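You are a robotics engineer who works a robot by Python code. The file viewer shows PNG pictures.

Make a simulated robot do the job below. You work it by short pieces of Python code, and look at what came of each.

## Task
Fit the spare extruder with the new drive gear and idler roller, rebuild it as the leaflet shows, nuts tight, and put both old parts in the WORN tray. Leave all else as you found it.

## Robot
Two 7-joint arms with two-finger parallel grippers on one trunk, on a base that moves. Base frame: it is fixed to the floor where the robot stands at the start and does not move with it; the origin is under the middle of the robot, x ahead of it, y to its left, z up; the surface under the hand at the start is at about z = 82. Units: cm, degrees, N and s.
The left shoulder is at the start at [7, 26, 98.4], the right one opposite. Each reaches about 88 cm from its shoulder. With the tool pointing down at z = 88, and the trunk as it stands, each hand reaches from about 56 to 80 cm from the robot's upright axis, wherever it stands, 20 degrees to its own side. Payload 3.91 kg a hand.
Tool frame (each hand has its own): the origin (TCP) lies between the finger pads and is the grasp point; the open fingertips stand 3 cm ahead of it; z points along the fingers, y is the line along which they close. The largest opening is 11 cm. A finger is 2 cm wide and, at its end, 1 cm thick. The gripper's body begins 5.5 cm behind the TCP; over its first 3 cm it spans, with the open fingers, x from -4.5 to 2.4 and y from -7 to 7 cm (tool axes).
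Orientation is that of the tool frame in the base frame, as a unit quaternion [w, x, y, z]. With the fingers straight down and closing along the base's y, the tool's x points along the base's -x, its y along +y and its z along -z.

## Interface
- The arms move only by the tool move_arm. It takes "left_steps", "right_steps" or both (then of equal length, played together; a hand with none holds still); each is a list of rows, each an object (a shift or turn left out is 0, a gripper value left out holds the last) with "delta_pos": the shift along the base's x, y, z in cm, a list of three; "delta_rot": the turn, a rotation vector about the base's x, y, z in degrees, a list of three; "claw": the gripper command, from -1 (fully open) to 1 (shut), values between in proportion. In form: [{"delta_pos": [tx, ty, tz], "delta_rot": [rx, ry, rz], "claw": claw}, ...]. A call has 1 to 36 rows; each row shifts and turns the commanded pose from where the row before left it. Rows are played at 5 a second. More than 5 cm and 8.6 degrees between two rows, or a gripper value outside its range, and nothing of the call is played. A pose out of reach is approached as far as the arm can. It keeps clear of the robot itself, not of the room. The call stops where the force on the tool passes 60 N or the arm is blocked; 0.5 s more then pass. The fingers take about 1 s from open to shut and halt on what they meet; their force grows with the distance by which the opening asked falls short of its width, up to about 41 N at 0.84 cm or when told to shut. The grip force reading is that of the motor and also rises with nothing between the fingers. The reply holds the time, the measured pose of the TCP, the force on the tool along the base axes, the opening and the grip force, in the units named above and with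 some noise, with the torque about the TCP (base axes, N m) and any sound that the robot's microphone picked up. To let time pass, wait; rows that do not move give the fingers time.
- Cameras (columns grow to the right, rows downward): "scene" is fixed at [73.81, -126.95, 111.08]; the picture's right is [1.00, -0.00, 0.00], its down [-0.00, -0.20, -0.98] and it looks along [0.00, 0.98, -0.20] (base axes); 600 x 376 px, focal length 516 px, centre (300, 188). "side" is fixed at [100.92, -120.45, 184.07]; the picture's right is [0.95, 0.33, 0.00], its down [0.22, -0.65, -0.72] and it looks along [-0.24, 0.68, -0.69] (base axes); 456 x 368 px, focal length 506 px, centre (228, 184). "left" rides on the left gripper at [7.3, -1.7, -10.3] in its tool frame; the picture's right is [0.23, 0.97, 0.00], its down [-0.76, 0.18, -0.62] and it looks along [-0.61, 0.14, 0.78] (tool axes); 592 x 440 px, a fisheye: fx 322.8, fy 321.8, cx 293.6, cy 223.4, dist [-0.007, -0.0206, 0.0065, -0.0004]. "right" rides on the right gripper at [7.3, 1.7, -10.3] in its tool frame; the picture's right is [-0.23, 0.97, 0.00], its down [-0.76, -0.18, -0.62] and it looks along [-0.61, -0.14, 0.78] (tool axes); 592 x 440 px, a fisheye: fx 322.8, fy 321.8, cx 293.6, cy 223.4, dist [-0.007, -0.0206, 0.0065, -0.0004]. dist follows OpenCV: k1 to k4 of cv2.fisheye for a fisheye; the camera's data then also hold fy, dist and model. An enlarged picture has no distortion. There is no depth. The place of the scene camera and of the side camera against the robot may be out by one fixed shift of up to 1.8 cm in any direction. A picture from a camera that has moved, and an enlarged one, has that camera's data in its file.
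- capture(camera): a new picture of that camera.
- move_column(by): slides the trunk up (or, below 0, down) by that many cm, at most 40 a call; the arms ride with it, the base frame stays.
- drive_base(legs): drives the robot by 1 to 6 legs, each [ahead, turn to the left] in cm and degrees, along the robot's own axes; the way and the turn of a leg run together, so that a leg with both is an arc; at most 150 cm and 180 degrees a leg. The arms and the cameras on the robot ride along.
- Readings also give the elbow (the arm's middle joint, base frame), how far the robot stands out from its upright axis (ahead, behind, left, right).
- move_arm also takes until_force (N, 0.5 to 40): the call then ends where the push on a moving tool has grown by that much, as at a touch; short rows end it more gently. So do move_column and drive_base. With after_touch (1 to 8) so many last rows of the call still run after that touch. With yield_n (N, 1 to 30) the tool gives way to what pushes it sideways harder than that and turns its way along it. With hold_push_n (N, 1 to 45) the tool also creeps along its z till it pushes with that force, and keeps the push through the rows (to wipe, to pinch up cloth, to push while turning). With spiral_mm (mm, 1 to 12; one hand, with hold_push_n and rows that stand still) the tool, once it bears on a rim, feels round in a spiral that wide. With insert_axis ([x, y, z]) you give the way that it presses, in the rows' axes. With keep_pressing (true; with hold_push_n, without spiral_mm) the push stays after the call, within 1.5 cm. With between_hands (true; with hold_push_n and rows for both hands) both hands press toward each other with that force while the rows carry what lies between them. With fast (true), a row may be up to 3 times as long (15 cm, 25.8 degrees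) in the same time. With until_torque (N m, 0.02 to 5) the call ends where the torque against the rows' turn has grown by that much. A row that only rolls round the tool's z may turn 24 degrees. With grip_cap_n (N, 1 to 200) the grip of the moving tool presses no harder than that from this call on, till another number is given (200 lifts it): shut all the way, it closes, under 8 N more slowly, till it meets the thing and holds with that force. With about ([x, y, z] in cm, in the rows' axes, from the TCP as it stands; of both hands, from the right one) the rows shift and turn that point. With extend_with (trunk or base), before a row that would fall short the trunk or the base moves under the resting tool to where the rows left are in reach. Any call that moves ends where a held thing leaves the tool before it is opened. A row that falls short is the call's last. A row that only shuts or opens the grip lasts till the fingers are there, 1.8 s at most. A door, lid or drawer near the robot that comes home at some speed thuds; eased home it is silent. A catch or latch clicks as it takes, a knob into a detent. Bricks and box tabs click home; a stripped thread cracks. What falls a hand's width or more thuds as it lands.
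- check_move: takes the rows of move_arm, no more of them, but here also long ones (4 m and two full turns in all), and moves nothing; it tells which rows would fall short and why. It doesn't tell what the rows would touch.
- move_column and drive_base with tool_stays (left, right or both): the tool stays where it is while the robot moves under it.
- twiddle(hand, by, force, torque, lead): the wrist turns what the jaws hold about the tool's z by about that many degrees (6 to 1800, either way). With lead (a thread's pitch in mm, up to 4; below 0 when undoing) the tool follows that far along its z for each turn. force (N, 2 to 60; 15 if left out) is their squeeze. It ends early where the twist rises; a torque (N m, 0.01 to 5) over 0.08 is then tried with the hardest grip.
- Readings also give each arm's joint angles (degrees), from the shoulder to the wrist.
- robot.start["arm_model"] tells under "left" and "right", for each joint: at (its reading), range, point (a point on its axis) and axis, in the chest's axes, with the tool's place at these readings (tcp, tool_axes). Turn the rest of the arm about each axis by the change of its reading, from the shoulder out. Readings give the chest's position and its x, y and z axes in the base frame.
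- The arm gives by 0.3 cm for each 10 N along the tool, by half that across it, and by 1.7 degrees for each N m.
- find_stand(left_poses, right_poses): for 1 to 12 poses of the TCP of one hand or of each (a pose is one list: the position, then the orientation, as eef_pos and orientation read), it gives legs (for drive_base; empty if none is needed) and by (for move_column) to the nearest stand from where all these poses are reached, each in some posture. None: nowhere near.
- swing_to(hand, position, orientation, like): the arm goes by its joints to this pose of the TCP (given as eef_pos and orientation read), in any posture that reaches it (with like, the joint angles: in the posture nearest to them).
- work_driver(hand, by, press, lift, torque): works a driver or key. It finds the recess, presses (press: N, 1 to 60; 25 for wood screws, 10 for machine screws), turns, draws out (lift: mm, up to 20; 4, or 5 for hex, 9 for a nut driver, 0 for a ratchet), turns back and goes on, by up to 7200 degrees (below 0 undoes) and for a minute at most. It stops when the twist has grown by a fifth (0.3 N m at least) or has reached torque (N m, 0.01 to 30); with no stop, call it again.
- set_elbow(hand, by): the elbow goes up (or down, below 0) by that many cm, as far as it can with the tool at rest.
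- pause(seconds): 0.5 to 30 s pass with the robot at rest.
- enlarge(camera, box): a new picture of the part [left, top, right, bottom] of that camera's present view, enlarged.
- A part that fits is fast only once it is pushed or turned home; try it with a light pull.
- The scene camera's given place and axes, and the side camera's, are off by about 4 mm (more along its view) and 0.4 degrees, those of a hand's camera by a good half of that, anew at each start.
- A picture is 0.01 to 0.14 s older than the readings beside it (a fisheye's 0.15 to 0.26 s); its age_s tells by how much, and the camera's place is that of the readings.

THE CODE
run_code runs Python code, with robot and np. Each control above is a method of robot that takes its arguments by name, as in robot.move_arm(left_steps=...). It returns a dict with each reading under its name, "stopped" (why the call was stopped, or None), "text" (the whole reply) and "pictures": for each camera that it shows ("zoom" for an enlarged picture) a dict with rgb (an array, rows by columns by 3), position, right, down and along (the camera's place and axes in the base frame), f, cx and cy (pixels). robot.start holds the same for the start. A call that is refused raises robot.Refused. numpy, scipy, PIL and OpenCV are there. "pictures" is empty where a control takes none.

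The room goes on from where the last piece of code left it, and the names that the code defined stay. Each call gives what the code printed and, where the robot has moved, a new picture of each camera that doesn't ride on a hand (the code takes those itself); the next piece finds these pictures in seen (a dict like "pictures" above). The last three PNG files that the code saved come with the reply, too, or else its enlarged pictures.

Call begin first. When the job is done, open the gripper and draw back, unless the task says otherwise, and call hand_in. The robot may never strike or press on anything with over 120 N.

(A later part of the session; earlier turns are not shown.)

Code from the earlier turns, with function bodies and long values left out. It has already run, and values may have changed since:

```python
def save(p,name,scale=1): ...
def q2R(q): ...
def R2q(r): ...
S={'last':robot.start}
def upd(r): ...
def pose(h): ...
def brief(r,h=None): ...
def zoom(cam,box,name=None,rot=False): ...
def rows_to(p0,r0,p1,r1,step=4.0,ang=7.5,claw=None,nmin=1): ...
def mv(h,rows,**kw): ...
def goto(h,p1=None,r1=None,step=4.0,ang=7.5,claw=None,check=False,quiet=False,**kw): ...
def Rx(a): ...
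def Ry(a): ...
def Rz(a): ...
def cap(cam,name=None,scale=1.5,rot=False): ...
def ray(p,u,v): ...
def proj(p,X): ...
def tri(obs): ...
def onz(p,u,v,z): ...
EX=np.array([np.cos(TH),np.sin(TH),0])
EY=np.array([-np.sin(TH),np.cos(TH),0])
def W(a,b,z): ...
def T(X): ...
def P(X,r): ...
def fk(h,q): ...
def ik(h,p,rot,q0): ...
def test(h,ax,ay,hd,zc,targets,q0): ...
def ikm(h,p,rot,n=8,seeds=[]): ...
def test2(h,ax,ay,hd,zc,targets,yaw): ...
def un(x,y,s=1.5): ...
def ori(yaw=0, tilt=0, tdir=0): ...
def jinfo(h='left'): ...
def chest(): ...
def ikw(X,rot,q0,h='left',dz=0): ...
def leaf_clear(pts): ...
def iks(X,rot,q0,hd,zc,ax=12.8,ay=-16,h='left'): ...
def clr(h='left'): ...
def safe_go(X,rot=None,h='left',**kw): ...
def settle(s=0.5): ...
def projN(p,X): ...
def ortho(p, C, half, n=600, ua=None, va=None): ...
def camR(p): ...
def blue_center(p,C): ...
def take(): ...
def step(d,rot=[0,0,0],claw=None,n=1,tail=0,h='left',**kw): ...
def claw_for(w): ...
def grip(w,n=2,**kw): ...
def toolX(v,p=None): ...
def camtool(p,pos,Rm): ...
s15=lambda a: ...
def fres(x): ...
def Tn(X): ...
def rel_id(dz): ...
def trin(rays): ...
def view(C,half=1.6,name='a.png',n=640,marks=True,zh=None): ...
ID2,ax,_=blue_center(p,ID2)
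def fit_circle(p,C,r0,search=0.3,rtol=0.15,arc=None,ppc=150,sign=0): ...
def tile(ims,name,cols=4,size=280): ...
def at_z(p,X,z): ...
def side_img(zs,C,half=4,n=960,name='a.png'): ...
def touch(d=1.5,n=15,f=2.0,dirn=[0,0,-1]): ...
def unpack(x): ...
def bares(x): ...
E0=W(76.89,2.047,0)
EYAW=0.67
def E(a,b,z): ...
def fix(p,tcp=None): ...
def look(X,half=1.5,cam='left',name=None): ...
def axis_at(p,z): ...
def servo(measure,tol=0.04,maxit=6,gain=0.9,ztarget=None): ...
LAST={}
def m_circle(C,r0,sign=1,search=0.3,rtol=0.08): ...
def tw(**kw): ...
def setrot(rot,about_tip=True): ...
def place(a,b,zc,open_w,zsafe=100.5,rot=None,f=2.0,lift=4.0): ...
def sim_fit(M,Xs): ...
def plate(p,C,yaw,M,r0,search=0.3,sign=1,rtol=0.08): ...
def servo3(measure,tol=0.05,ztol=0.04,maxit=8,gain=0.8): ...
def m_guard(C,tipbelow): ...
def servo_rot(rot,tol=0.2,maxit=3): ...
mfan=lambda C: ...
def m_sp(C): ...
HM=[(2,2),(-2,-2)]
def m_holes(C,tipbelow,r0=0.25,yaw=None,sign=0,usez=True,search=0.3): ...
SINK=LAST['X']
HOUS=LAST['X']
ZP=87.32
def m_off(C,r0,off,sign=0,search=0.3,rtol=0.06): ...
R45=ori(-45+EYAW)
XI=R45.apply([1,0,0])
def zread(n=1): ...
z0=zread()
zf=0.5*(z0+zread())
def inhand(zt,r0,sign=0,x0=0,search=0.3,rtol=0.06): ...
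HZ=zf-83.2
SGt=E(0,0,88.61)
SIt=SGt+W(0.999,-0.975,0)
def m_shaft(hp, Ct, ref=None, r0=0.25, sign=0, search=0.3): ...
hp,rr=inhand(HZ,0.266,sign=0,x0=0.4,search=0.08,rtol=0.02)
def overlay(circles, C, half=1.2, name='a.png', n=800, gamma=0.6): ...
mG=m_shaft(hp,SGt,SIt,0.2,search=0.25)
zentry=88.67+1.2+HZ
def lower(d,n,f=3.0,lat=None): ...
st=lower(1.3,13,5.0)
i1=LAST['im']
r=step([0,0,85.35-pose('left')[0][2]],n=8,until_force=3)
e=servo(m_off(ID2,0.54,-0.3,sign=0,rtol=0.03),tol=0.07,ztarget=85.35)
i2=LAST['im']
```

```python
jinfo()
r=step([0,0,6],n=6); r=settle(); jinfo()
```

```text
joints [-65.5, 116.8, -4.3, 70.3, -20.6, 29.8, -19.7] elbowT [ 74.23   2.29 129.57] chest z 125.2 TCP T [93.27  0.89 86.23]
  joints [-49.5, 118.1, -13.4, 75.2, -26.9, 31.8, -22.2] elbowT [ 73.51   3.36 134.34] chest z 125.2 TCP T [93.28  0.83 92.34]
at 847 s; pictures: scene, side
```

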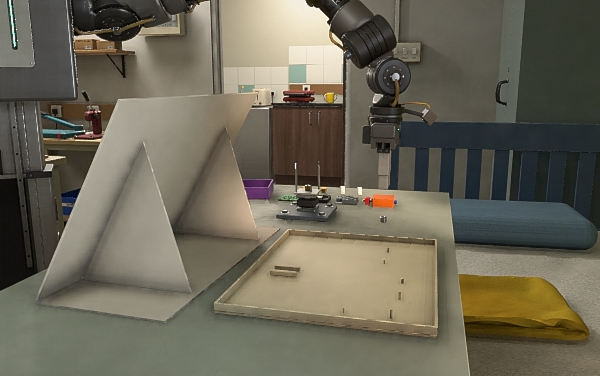

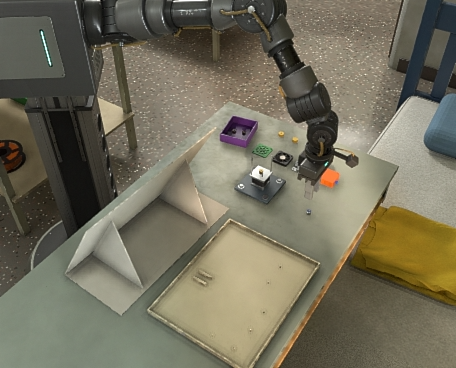

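```python
r=upd(robot.move_column(by=-6,tool_stays='left')); print(r['stopped']); jinfo(); print(clr())
safe_go(ID2+W(0.3,0,5.0),ori(EYAW))
servo(m_off(ID2,0.54,-0.3,sign=0,search=0.45,rtol=0.03),tol=0.1); i1=LAST['im']
print(robot.check_move(left_steps=[{'delta_pos':[0,0,-3.2]}])['text'])
r=step([0,0,85.35-pose('left')[0][2]],n=8,until_force=3)
print(servo_rot(ori(EYAW),tol=0.15))
e=servo(m_off(ID2,0.54,-0.3,sign=0,rtol=0.03),tol=0.07,ztarget=85.35); brief(S['last'],'left'); print(LAST['r']); i2=LAST['im']; jinfo()
assert np.linalg.norm(e)<0.2
z0=zread(); r=mv('left',[{'claw':1.0},{},{}],grip_cap_n=25); r=settle(); brief(r,'left'); zf=0.5*(z0+zread())
r=step([0,0,4.0],n=8); settle(); HZ=zf-83.1
hp,rr=inhand(HZ,0.54,x0=-0.3,search=0.12,rtol=0.02); print(hp,rr); tile([i1,i2,LAST['im']],'a.png',3,300)
overlay([(hp,0.54),(hp+[0,0,0.06],0.65),(hp+[0,0,1.04],0.65)],toolX(hp+[0,0,0.4]),name='b.png',n=640)
safe_go(W(90,1,99)); safe_go(E(1,-1,98)+0.3*XI,R45); print(servo_rot(R45,tol=0.15))
p=view(E(1.5,-1.5,83.1),6,'c.png',n=720)
```

```text
None
  joints [-38.1, 120.2, -18.7, 77.7, -33.1, 34.4, -24.9] elbowT [ 72.04   4.27 132.25] chest z 119.79 TCP T [93.32  0.81 92.27]
21.6
T [93.8   0.51 88.15] F [0.1, 0.8, 0.9] w 2.48 j [-47, 118, -13, 75, -30, 32, -24] elb [73.0, 4.0, 129.0] clr 19.8 cz 119.79 None
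   err [-0.134  0.048  0.   ]
   err [0.078 0.025 0.   ]
every row is in reach
[ 0.099 -0.128 -0.039]
   err [0.12  0.094 0.18 ]
   err [ 0.045 -0.024 -0.02 ]
left pos [90.47, -24.15, 85.37] q [0.001, 0.992, -0.127, -0.001] F [0.6, 0.3, 0.2] T [-0.02, 0.0, 0.0] w 2.48 gf 0.1 | stop None t 855.0
0.5338285714285715
  joints [-53.4, 116.8, -9.3, 73.3, -27.1, 30.7, -22.8] elbowT [ 73.79   3.62 127.18] chest z 119.78 TCP T [93.64  0.58 85.37]
left pos [90.51, -24.16, 85.35] q [0.001, 0.992, -0.126, -0.001] F [-0.1, 0.7, 0.2] T [-0.01, 0.03, 0.03] w 1.17 gf 22.9 | stop None t 856.9
[-0.278  0.004  2.268] 0.5358731707317074
T [90.12  1.12 99.07] F [0.4, -0.2, -0.2] w 1.17 j [-20, 124, -28, 89, -39, 34, -25] elb [69.0, 7.0, 138.0] clr 23.6 cz 119.78 None
T [78.08  0.84 97.89] F [-1.1, 0.0, 0.0] w 1.17 j [-7, 132, -43, 118, -29, 19, -59] elb [64.0, 9.0, 143.0] clr 15.1 cz 119.39 None
[0.015 0.256 0.016]
at 865 s; pictures: scene, side, a.png, b.png, c.png
```

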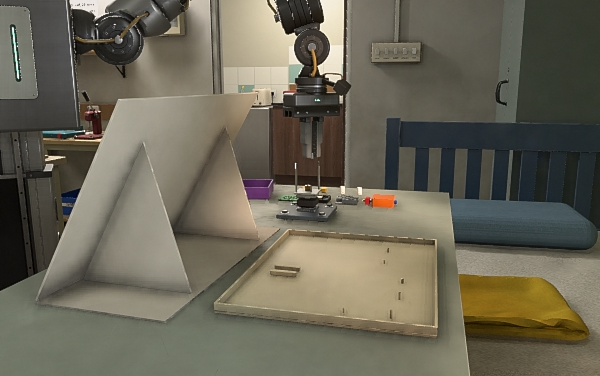

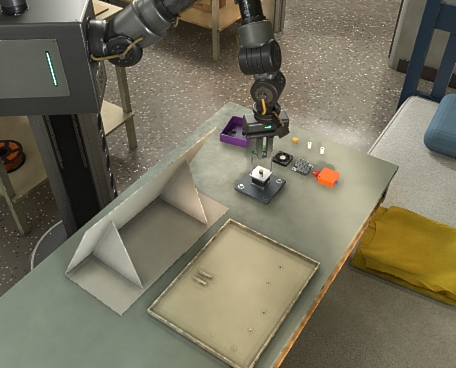

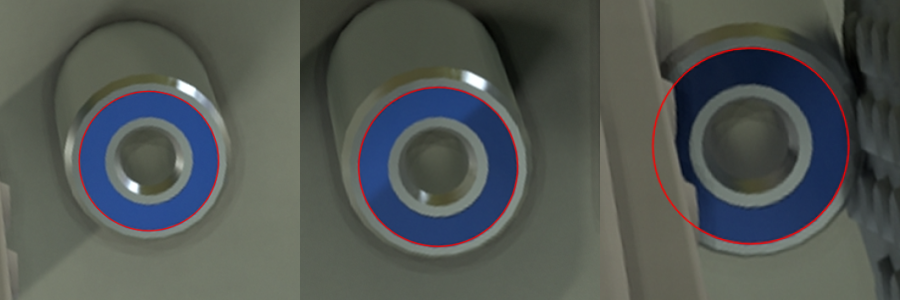

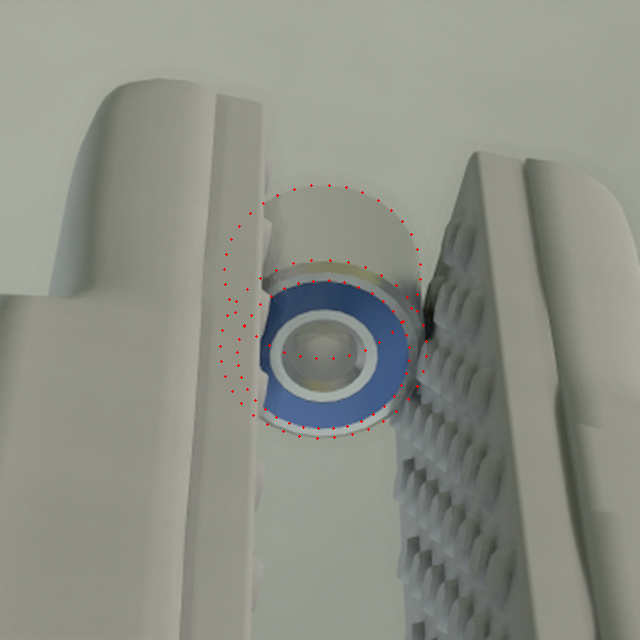

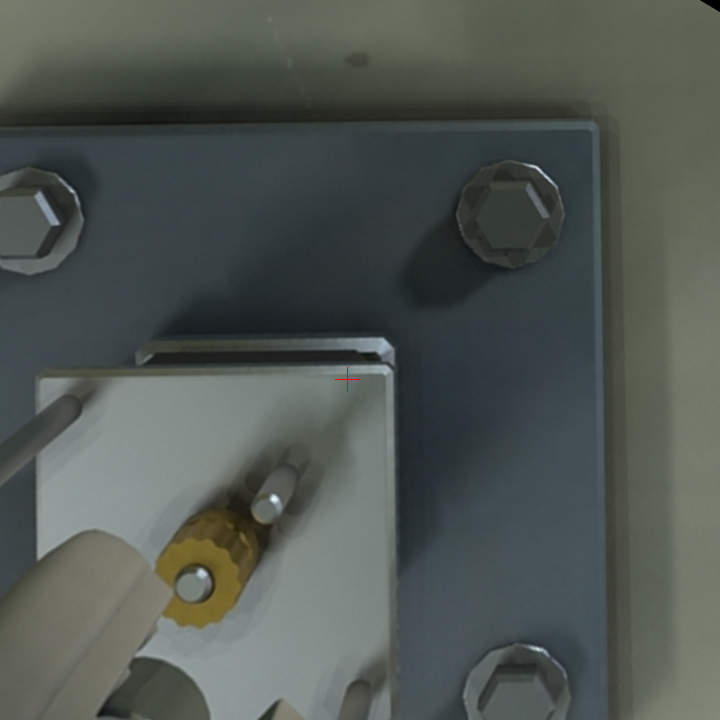

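```python
zentry=88.67+1.1+HZ
mI=m_shaft(hp,SIt,None,0.2,search=0.3)
servo(mI,tol=0.1)
r=step([0,0,zentry+2.2-pose('left')[0][2]],n=12,until_force=3); assert not r['stopped']
print(servo_rot(R45,tol=0.2))
def washer(a,b):
    C=E(a,b,83.2); p=look(C,1.8); X,rr,im=fit_circle(p,C,0.87,0.3,rtol=0.04); LAST['wim']=im; return X,rr,p
offs=[]
for i in range(3):
    settle(); e=mI(); i1=LAST['im']; Xw,rr,p=washer(4,-4); t,rot=p['tcp']
    offs.append(e+t+rot.apply(hp)-Xw); print(Tn(e),Tn(offs[-1]),rr)
    step(np.r_[e[:2]*0.8,0.3 if i==0 else -0.3])
offI=np.mean(offs,0); i2=LAST['wim']
def mW(hp,off,ab):
    def m():
        Xw,rr,p=washer(*ab); t,rot=p['tcp']; return Xw+off-(t+rot.apply(hp))
    return m
settle(); r=step([0,0,zentry+0.35-pose('left')[0][2]],n=8,until_force=3); assert not r['stopped']
e=servo(mW(hp,offI,(4,-4)),tol=0.05,maxit=8,gain=0.7); brief(S['last'],'left')
tile([i1,i2,LAST['wim']],'a.png',3,300)
p=view(E(1,-1,88.65),2.2,'c.png')
```

```text
err [0.037 0.095 0.   ]
   err [0.03 0.02 0.  ]
[ 0.085 -0.313  0.528]
[ 0.079 -0.006 -3.184] [-3.057  2.982  5.41 ] 0.8752433497536944
[-0.031 -0.002 -3.514] [-3.059  2.972  5.41 ] 0.8752433497536944
[-0.035  0.001 -3.244] [-3.051  2.968  5.41 ] 0.8752433497536944
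   err [-0.     0.048  0.   ]
left pos [75.59, -19.79, 92.38] q [-0.001, 0.868, -0.496, 0.002] F [0.5, 0.1, -0.2] T [-0.02, 0.0, -0.01] w 1.17 gf 23.6 | stop None t 879.7
at 880 s; pictures: scene, side, a.png, c.png
```

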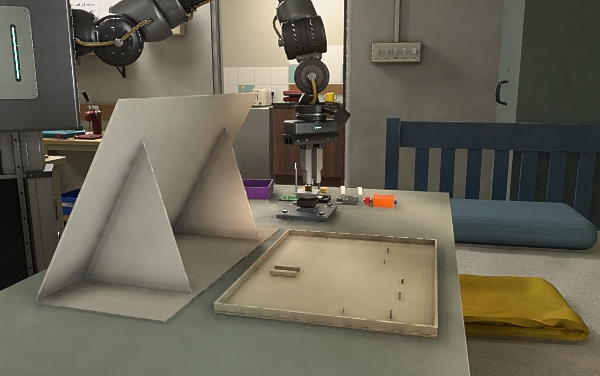

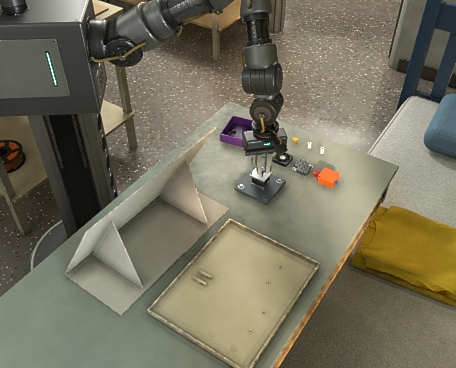

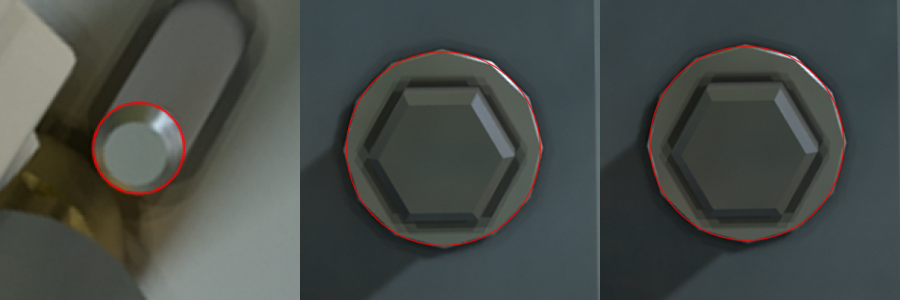

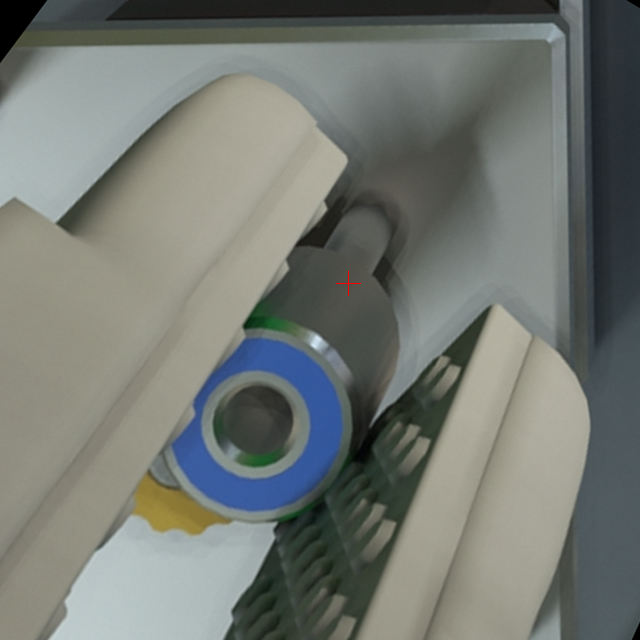

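```python
print('entry',zentry,'seated',ZP+1.1+HZ)
st=lower(0.9,9,3.0,W(0,0.02,0))
if not st: st=lower(1.3,13,5.0)
zs=look(E(1,-1,89),1.5,'scene','b.png'); p=view(E(1,-1,88.45),2.2,'c.png')
```

```text
entry 92.03819646402438 seated 90.68819646402437
STOP: stopped in row 9 (left hand): the force on the tool changed by as much as was asked; the commanded pose now lies on the row's line, as far along as the tool got
lower: z 91.57 T [77.941  0.878] meanF [ 0.026  0.018 -0.26 ] stopped True
at 883 s; pictures: scene, side, b.png, c.png
```

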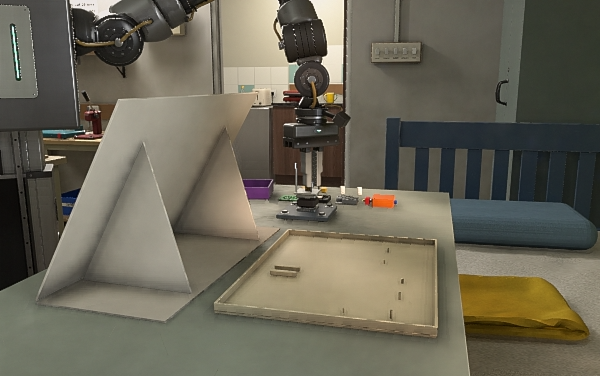

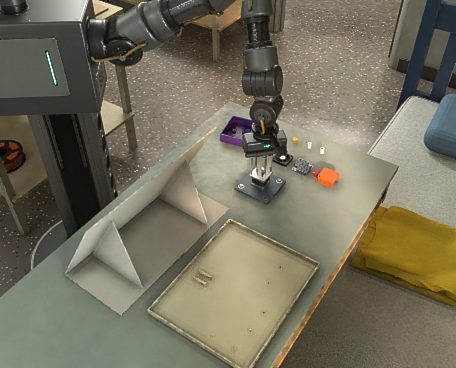

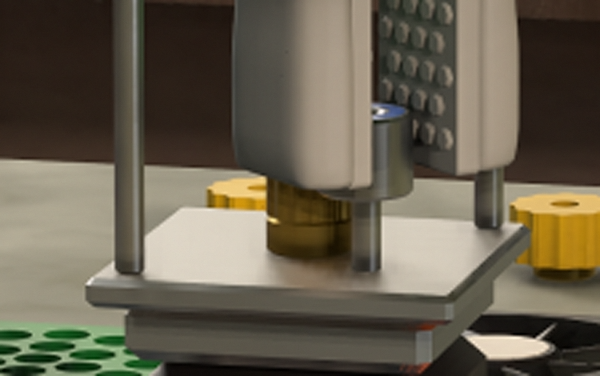

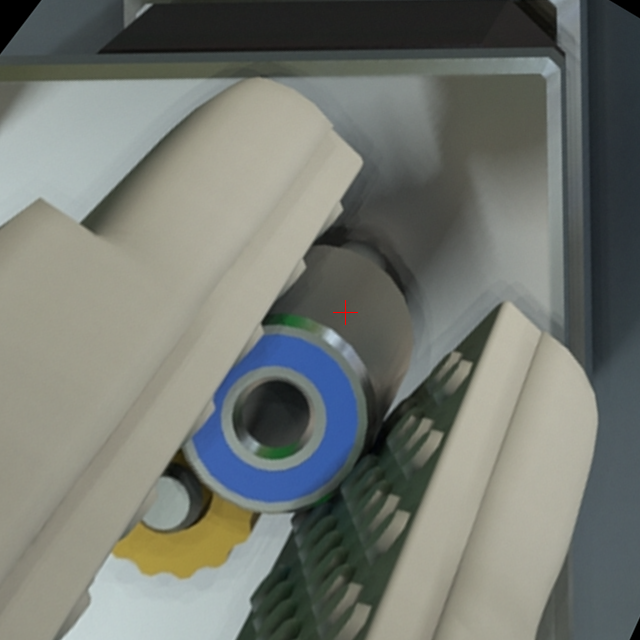

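```python
st=lower(1.3,13,5.0)
assert st and abs(pose('left')[0][2]-90.69)<0.2
grip(2.2); r=step([0,0,7.5],n=16,until_force=4); assert not r['stopped']; settle()
zs=look(E(0.5,-0.5,89),1.5,'scene','b.png'); p=view(E(0.5,-0.5,88.5),2.2,'c.png')
```

```text
STOP: stopped in row 13 (left hand): the force on the tool changed by as much as was asked; the commanded pose now lies on the row's line, as far along as the tool got
lower: z 90.77 T [78.122  0.782] meanF [1.271 0.431 0.82 ] stopped True
at 891 s; pictures: scene, side, b.png, c.png
```

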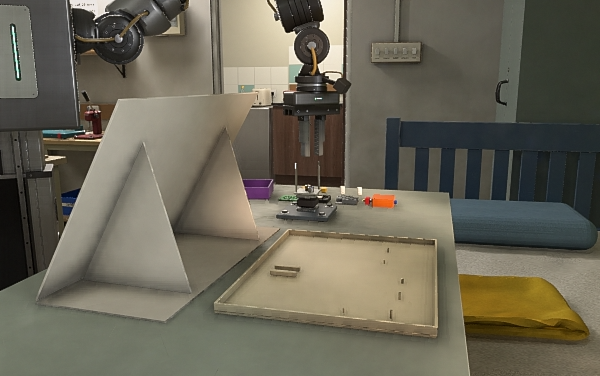

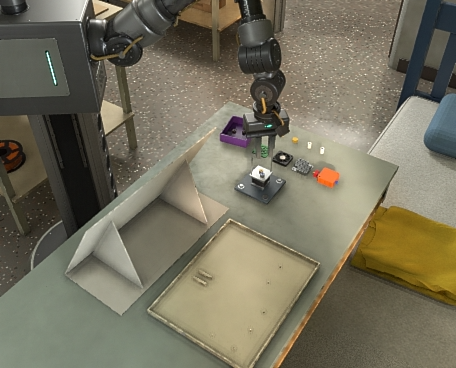

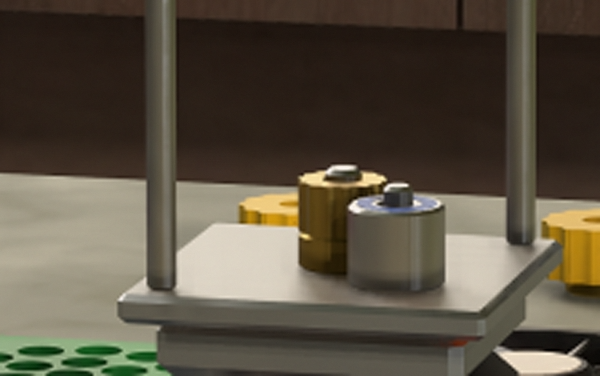

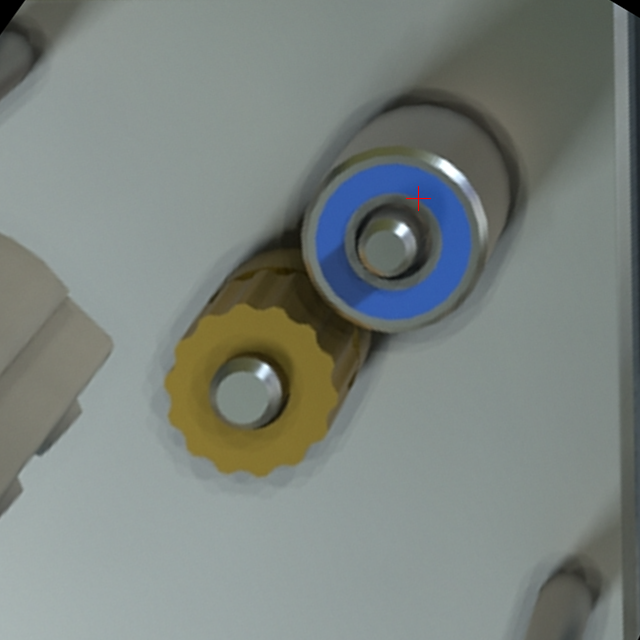

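```python
WM=[(4,4),(4,-4)]
def base_pose(p=None):
    # extruder centre and yaw from the two far washers (scale gives the height)
    C=E(0,0,83.2); p=p or look(E(4,0,83.2),5.6)
    X,ang,res=plate(p,C,EYAW,WM,0.87,search=0.3,sign=0,rtol=0.03)
    return X,ang,LAST['X0'],p
ims=[]
for z in [100,98.5,97]:
    safe_go(E(0,0,z),ori(EYAW)); settle()
    X,ang,X0,p=base_pose(); ims+=LAST['ims']
    q=look(SGt,1.5); Xs,rr,im=fit_circle(q,SGt,0.25,0.3,rtol=0.04); ims.append(im)
    CB=E(2,2,93.32); q=look(CB,1.2); Xb,rb,im=fit_circle(q,CB,0.2,0.3,rtol=0.05,arc=(150,390)); ims.append(im)
    print('washers',Tn(X),round(ang,2),'flat',Tn(X0),'shaft',Tn(Xs),'studB-centre',Tn(Xb-(E(2,2,0)-E0)))
tile(ims,'a.png',4,220)
```

```text
T [ 76.59   2.14 100.21] F [-0.2, 0.2, -0.3] w 2.17 j [1, 133, -46, 120, -34, 19, -16] elb [62.0, 11.0, 143.0] clr 16.8 cz 119.61 None
washers [76.832  2.074 83.193] 0.68 flat [76.833  2.074 83.2  ] shaft [76.828  2.075 88.61 ] studB-centre [76.818  2.073 93.32 ]
T [76.99  2.05 98.4 ] F [0.1, 0.2, 0.9] w 2.17 j [-1, 130, -45, 120, -34, 17, -16] elb [63.0, 11.0, 142.0] clr 15.9 cz 119.61 None
washers [76.937  2.01  83.187] 0.74 flat [76.94   2.011 83.2  ] shaft [76.948  2.017 88.61 ] studB-centre [77.136  2.143 93.32 ]
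T [76.74  2.07 97.03] F [0.8, -0.5, -0.3] w 2.17 j [-1, 129, -46, 120, -33, 15, -16] elb [63.0, 12.0, 141.0] clr 15.1 cz 119.61 None
washers [76.846  2.081 83.145] 0.7 flat [76.862  2.085 83.2  ] shaft [76.868  2.083 88.61 ] studB-centre [76.822  2.071 93.32 ]
at 896 s; pictures: scene, side, a.png
```

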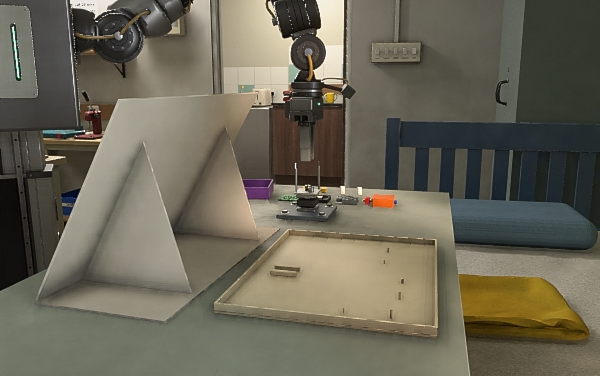

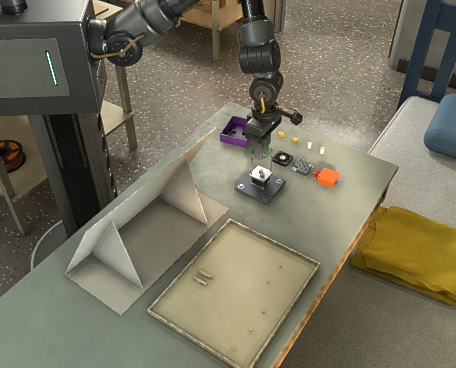

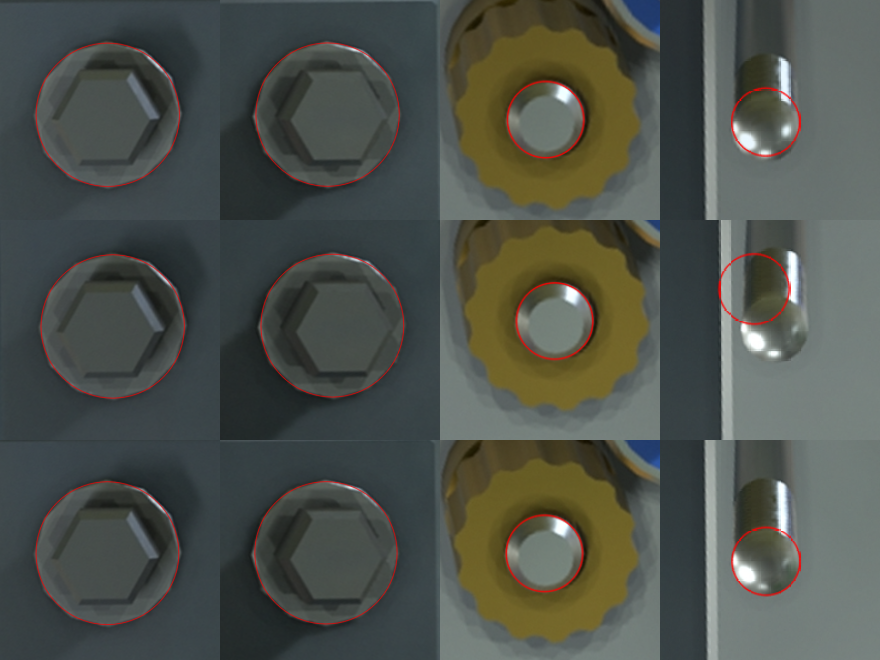

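```python
def pick_plate(C,tipbelow,meas,cap=22,ztol=0.1,yaw=EYAW):
    t,_=pose('left')
    if t[2]<98.5: safe_go(np.r_[t[:2],99])
    safe_go(np.r_[C[:2],99],ori(yaw)); grip(6.4)
    safe_go(C+[0,0,5.0],ori(yaw)); settle()
    e=meas(C,tipbelow)(); yaw=LAST['ang']; print(Tn(e),LAST['note']); assert np.hypot(e[0],e[1])<0.6
    step(np.r_[e[:2],0]); servo_rot(ori(yaw)); settle()
    e=meas(C,tipbelow)()
    r=step(e+[0,0,0.15],n=8,until_force=3)
    print('rot',servo_rot(ori(yaw),tol=0.15))
    e=servo3(meas(C,tipbelow),tol=0.08,ztol=ztol); brief(S['last'],'left')
    assert np.hypot(e[0],e[1])<0.2 and abs(e[2])<0.15
    r=mv('left',[{'claw':1.0},{},{}],grip_cap_n=cap); r=settle(); brief(r,'left'); assert 4.7<r['left_width']<5.1
    r=step([0,0,4.0],n=8,until_force=6); r=settle()
def tool_yaw(rot):
    x=rot.apply([1,0,0]); return np.degrees(np.arctan2(x@EY,x@EX))
def inhand_plate(zt,M,r0,sign=0,search=0.25):
    t,rot=pose('left'); p=look(t+rot.apply([0,0,zt]),3.4); t,rot=p['tcp']; C=t+rot.apply([0,0,zt])
    X,ang,res=plate(p,C,tool_yaw(rot),M,r0,search=search,sign=sign,rtol=0.05)
    return rot.inv().apply(X-t),ang-tool_yaw(rot)
pick_plate(HOUS,1.35,lambda C,tb:m_holes(C,tb,r0=0.255,search=0.4))
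hp,dyaw=inhand_plate(1.65,HM,0.255); print(hp,dyaw,LAST['k']); tile(LAST['ims'],'a.png',2,300)
```

```text
T [76.81  2.09 99.05] F [-0.1, 0.3, 0.8] w 2.17 j [0, 131, -46, 120, -34, 18, -16] elb [62.0, 11.0, 143.0] clr 16.2 cz 119.61 None
T [91.74 15.68 99.02] F [0.2, 1.3, 0.0] w 2.17 j [-13, 120, -50, 74, -30, 44, -39] elb [68.0, 11.0, 136.0] clr 28.7 cz 119.64 None
T [91.65 15.83 88.65] F [-0.2, 0.8, 0.4] w 6.44 j [-22, 110, -43, 70, -28, 36, -39] elb [70.0, 12.0, 128.0] clr 25.6 cz 119.64 None
[ 0.014 -0.108 -3.274] X [91.672 15.741 83.755] yaw 0.81 k 0.9883 r [0.243 0.253]
rot [-0.128 -0.099 -0.128]
   err [-0.017 -0.038 -0.244] X [91.736 15.781 83.803] yaw 0.78 k 0.9893 r [0.243 0.253]
   err [-0.038 -0.045 -0.029] X [91.777 15.925 83.818] yaw 0.78 k 0.9903 r [0.243 0.253]
left pos [92.78, -8.83, 85.47] q [-0.001, 0.992, -0.125, -0.001] F [-0.7, -0.3, 0.2] T [0.0, -0.02, 0.04] w 6.44 gf 0.0 | stop None t 909.0
left pos [92.83, -8.84, 85.51] q [-0.001, 0.992, -0.125, -0.001] F [-0.2, 0.0, -0.8] T [0.01, -0.04, 0.01] w 4.96 gf 19.0 | stop None t 911.1
[-0.092  0.008  1.669] 0.030142393114761634 0.9985060854473204
at 914 s; pictures: scene, side, a.png
```

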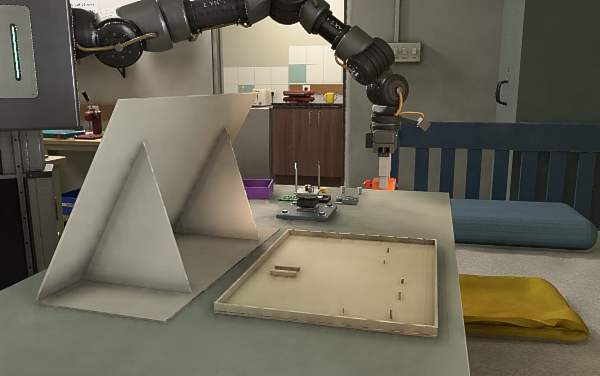

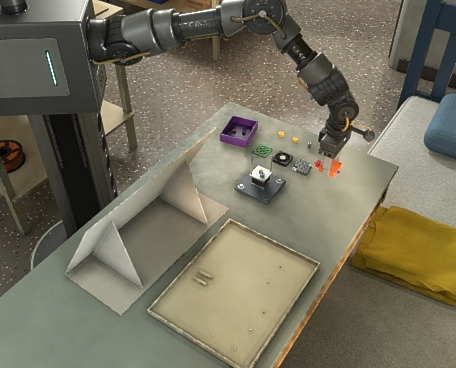

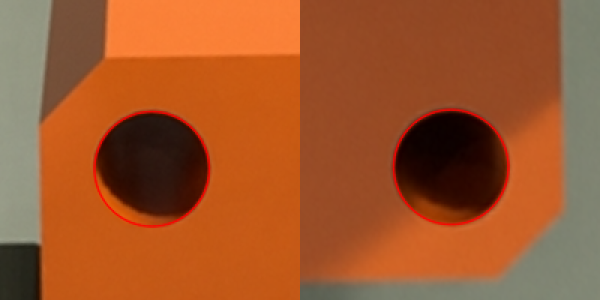

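```python
ZS=93.52
def align_plate(hp,dyaw,thick,gap=0.3,tol=0.05):
    zentry=ZS+hp[2]+thick; rot=ori(EYAW-dyaw)
    t,_=pose('left'); zt=max(zentry+2.5,t[2])
    safe_go(np.r_[t[:2],zt]); safe_go(E(-hp[0],0,zt),rot)
    def m():
        X,ang,X0,p=base_pose(); t,r_=p['tcp']
        LAST['dy']=ang-(tool_yaw(r_)+dyaw); LAST['note']='yaw err %.2f k %.4f'%(LAST['dy'],LAST['k'])
        bottom=t+r_.apply(hp+[0,0,thick])
        return X+[0,0,ZS-83.18+gap]-bottom
    settle(); e=m(); step(np.r_[e[:2],0]); servo_rot(rot); settle(); e=m()
    r=step(e+[0,0,0.1],n=8,until_force=3); assert not r['stopped']
    print('rot',servo_rot(rot,tol=0.18))
    e=servo3(m,tol=tol,ztol=0.15,gain=0.75)
    return zentry,m
zentry,mP=align_plate(hp,dyaw,1.9)
tile(LAST['ims'],'a.png',2,250); brief(S['last'],'left')
zs=look(E(0,0,93.5),3.0,'scene','b.png')
```

```text
T [91.75 15.6  99.71] F [0.3, -0.7, -0.6] w 4.96 j [-12, 121, -50, 74, -32, 45, -40] elb [68.0, 11.0, 136.0] clr 28.8 cz 119.64 None
T [76.74  2.38 99.52] F [0.3, -0.1, -1.1] w 4.96 j [1, 132, -46, 120, -34, 19, -16] elb [62.0, 11.0, 143.0] clr 16.6 cz 119.57 None
rot [-0.143 -0.213  0.158]
   err [-0.095  0.09  -0.17 ] yaw err 0.19 k 1.0003
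   err [-0.003  0.106 -0.028] yaw err 0.20 k 1.0018
   err [-0.008 -0.038 -0.056] yaw err 0.19 k 0.9980
left pos [74.75, -18.25, 97.45] q [0.003, 0.992, -0.129, -0.001] F [-0.1, 0.0, -0.4] T [-0.02, 0.0, 0.02] w 4.96 gf 19.0 | stop None t 928.8
at 929 s; pictures: scene, side, a.png, b.png
```

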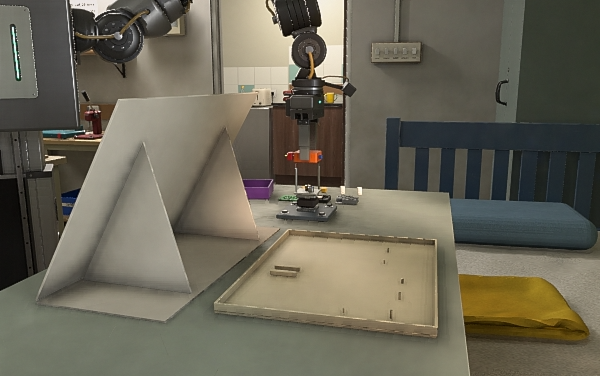

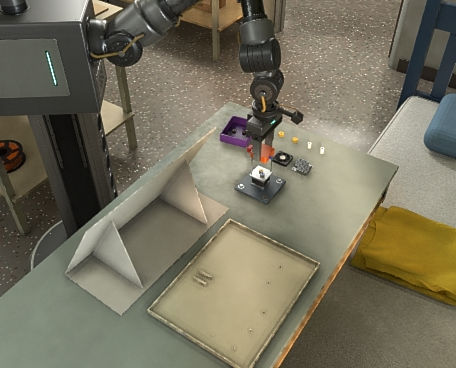

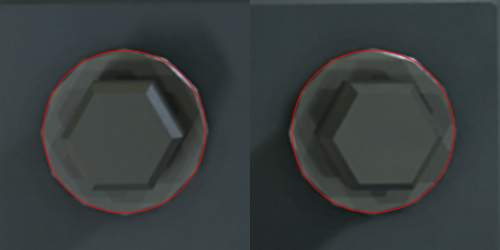

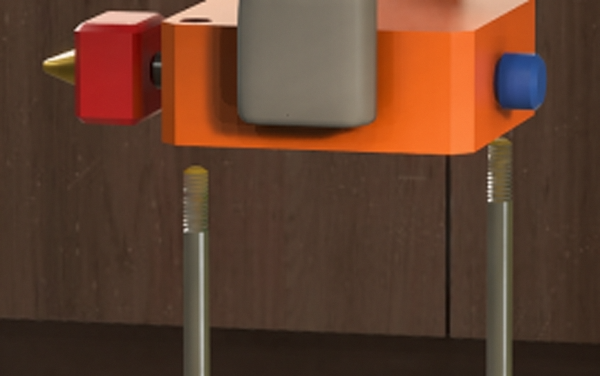

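```python
def slide_down(zseat,f=4.0,maxtry=10):
    stuck=0
    for i in range(maxtry):
        z=pose('left')[0][2]; d=min(2.0,z-zseat+0.45)
        st=lower(d,max(3,int(d/0.13)),f); z2=pose('left')[0][2]
        if z2<zseat+0.2 and st: return True
        if z2<zseat-0.3: return False
        if st:
            F=np.array(S['last']['left_mean force']); F[2]=0
            if np.linalg.norm(F)>1.5: step(F*0.015); settle()
            stuck=stuck+1 if z-z2<0.15 else 0
            if stuck>=2: return False
    return False
print('entry',zentry)
st=lower(1.2,12,3.0)
zs=look(E(0,0,93.5),3.0,'scene','b.png')
```

```text
entry 97.08857326056088
lower: z 96.28 T [77.031  2.194] meanF [ 0.013  0.18  -0.48 ] stopped False
at 932 s; pictures: scene, side, b.png
```

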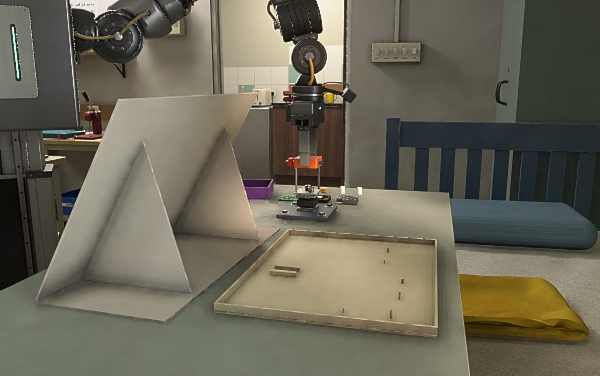

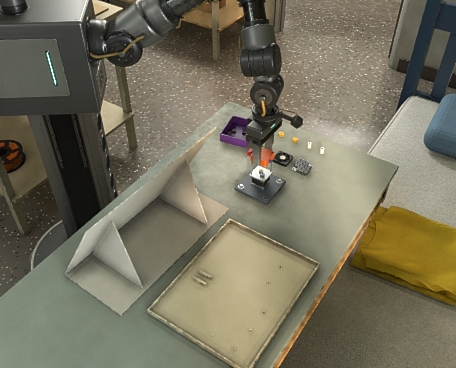

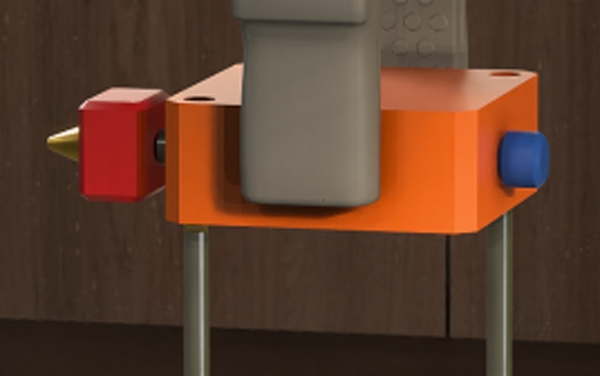

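```python
zseat=ZP+hp[2]+1.9; print('seat',zseat)
ok=slide_down(zseat); print(ok)
zs=look(E(0,0,89),3.0,'scene','a.png')
assert ok
grip(6.4); r=step([0,0,8],n=12,until_force=4); settle()
zs=look(E(0,0,89),3.0,'scene','b.png')
```

```text
seat 90.88857326056088
STOP: stopped in row 3 (left hand): the force on the tool changed by as much as was asked; the commanded pose now lies on the row's line, as far along as the tool got
lower: z 95.99 T [77.045  2.105] meanF [-0.066 -0.288 -0.39 ] stopped True
lower: z 94.28 T [77.041  2.083] meanF [ 0.047 -0.36  -0.34 ] stopped False
lower: z 92.13 T [76.922  2.102] meanF [ 0.211  0.099 -0.37 ] stopped False
STOP: stopped in row 13 (left hand): the force on the tool changed by as much as was asked; the commanded pose now lies on the row's line, as far along as the tool got
lower: z 90.81 T [76.965  2.135] meanF [ 0.275 -0.36   0.92 ] stopped True
True
at 950 s; pictures: scene, side, a.png, b.png
```

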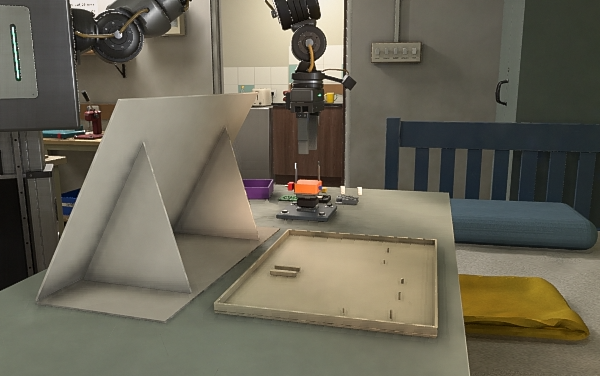

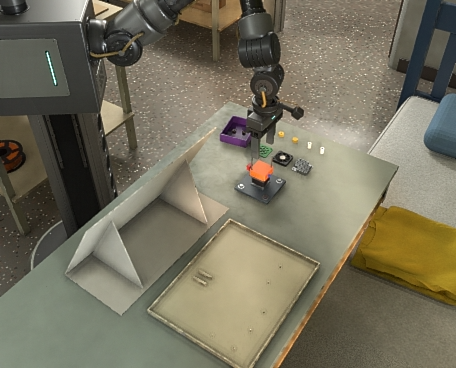

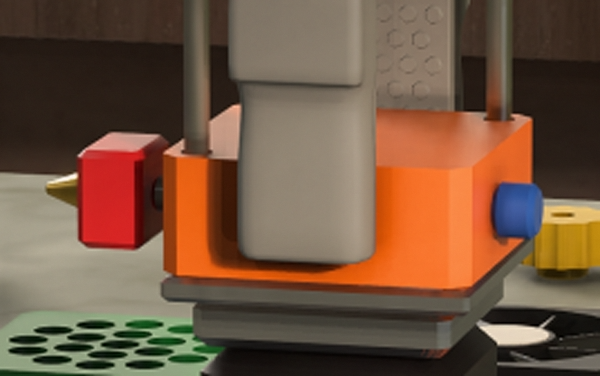

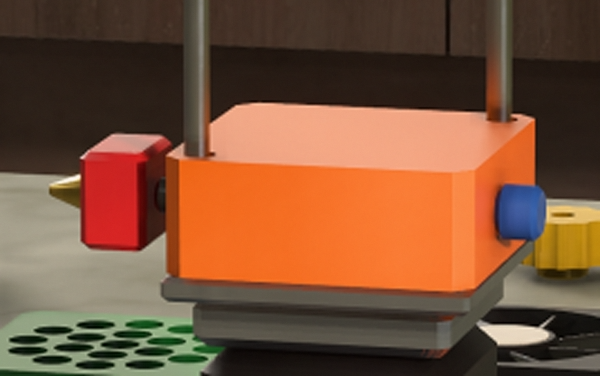

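```python
pick_plate(SINK,0.08,lambda C,tb:m_holes(C,tb,r0=0.257,search=0.4),ztol=0.07)
hp,dyaw=inhand_plate(2.92,HM,0.257); print(hp,dyaw,LAST['k']); tile(LAST['ims'],'a.png',2,250)
assert abs(hp[1])<0.06 and abs(dyaw)<0.8 and abs(hp[2]-2.92)<0.2
zentry,mP=align_plate(hp,dyaw,0.3); brief(S['last'],'left')
zs=look(E(0,0,93.5),3.0,'scene','b.png')
```

```text
T [83.03 16.4  99.16] F [0.5, 0.2, -0.3] w 6.46 j [6, 127, -65, 96, -29, 32, -37] elb [62.0, 15.0, 140.0] clr 29.6 cz 119.57 None
T [83.07 16.14 87.33] F [0.2, -0.1, 0.5] w 6.46 j [3, 113, -66, 92, -27, 21, -38] elb [66.0, 16.0, 132.0] clr 26.5 cz 119.57 None
[-0.036 -0.014 -2.145] X [83.062 16.113 82.307] yaw 0.80 k 1.0018 r [0.255 0.255]
rot [-0.114  0.014 -0.025]
   err [-0.043  0.021 -0.088] X [83.128 16.077 82.242] yaw 0.86 k 0.9973 r [0.255 0.255]
   err [-0.057  0.016  0.044] X [83.232 16.135 82.154] yaw 0.86 k 0.9908 r [0.255 0.251]
left pos [84.59, -6.43, 85.01] q [0.0, 0.992, -0.126, 0.0] F [-0.6, -0.3, 0.6] T [0.02, -0.03, 0.0] w 6.46 gf 0.0 | stop None t 962.1
left pos [84.53, -6.42, 85.05] q [-0.001, 0.992, -0.126, 0.0] F [-0.7, -0.1, 1.1] T [-0.02, -0.01, -0.03] w 4.93 gf 19.0 | stop None t 964.2
[0.018 0.014 2.927] 0.00041343801318749485 0.9994976642977504
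T [83.18 16.19 99.25] F [-0.1, -0.9, -0.3] w 4.93 j [5, 127, -64, 96, -30, 32, -38] elb [62.0, 15.0, 140.0] clr 29.5 cz 119.56 None
T [76.74  1.67 99.48] F [0.1, 0.7, 0.0] w 4.93 j [1, 131, -44, 120, -36, 18, -15] elb [62.0, 12.0, 143.0] clr 15.9 cz 119.36 None
rot [-0.128 -0.099 -0.153]
   err [-0.029 -0.098 -0.021] yaw err -0.10 k 0.9998
   err [-0.073 -0.014  0.014] yaw err -0.11 k 1.0008
   err [0.025 0.008 0.038] yaw err -0.11 k 0.9985
left pos [74.63, -18.38, 96.97] q [0.0, 0.992, -0.126, -0.001] F [-0.4, -0.2, -0.8] T [-0.05, -0.05, -0.01] w 4.93 gf 19.7 | stop None t 976.3
at 976 s; pictures: scene, side, a.png, b.png
```

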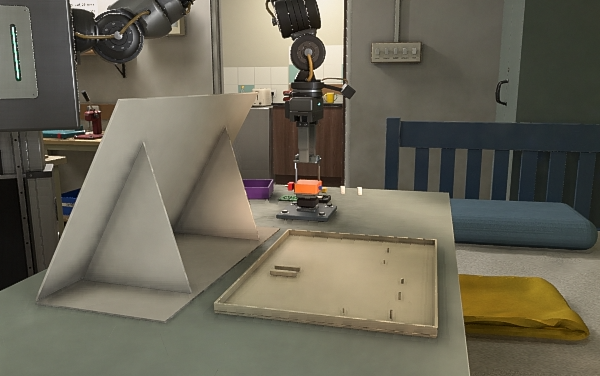

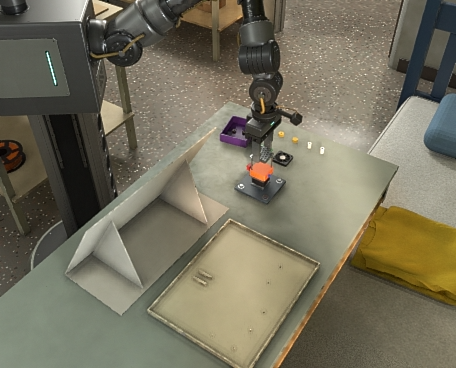

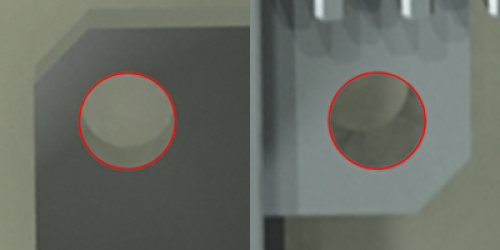

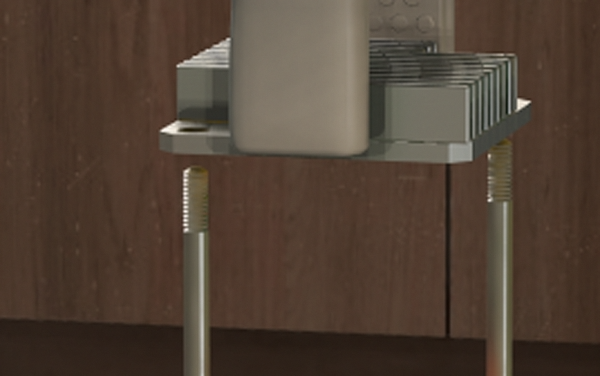

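```python
st=lower(1.2,12,3.0,W(0.02,0,0)); z=pose('left')[0][2]; print(zentry,z)
assert z<zentry-0.45
p=view(toolX(hp),3.4,'a.png')
zseat=ZP+1.9+hp[2]+0.3; print('seat',zseat)
ok=slide_down(zseat); print(ok)
assert ok
grip(6.4); r=step([0,0,7],n=12,until_force=4); settle()
zs=look(E(0,0,90),3.0,'scene','b.png')
```

```text
lower: z 95.85 T [76.868  1.994] meanF [ 0.291  0.225 -0.49 ] stopped False
96.74678938029582 95.85
seat 92.44678938029583
lower: z 93.91 T [76.761  2.006] meanF [ 0.027 -0.024 -0.61 ] stopped False
STOP: stopped in row 14 (left hand): the force on the tool changed by as much as was asked; the commanded pose now lies on the row's line, as far along as the tool got
lower: z 92.43 T [76.859  1.991] meanF [0.274 0.137 0.4  ] stopped True
True
at 992 s; pictures: scene, side, a.png, b.png
```

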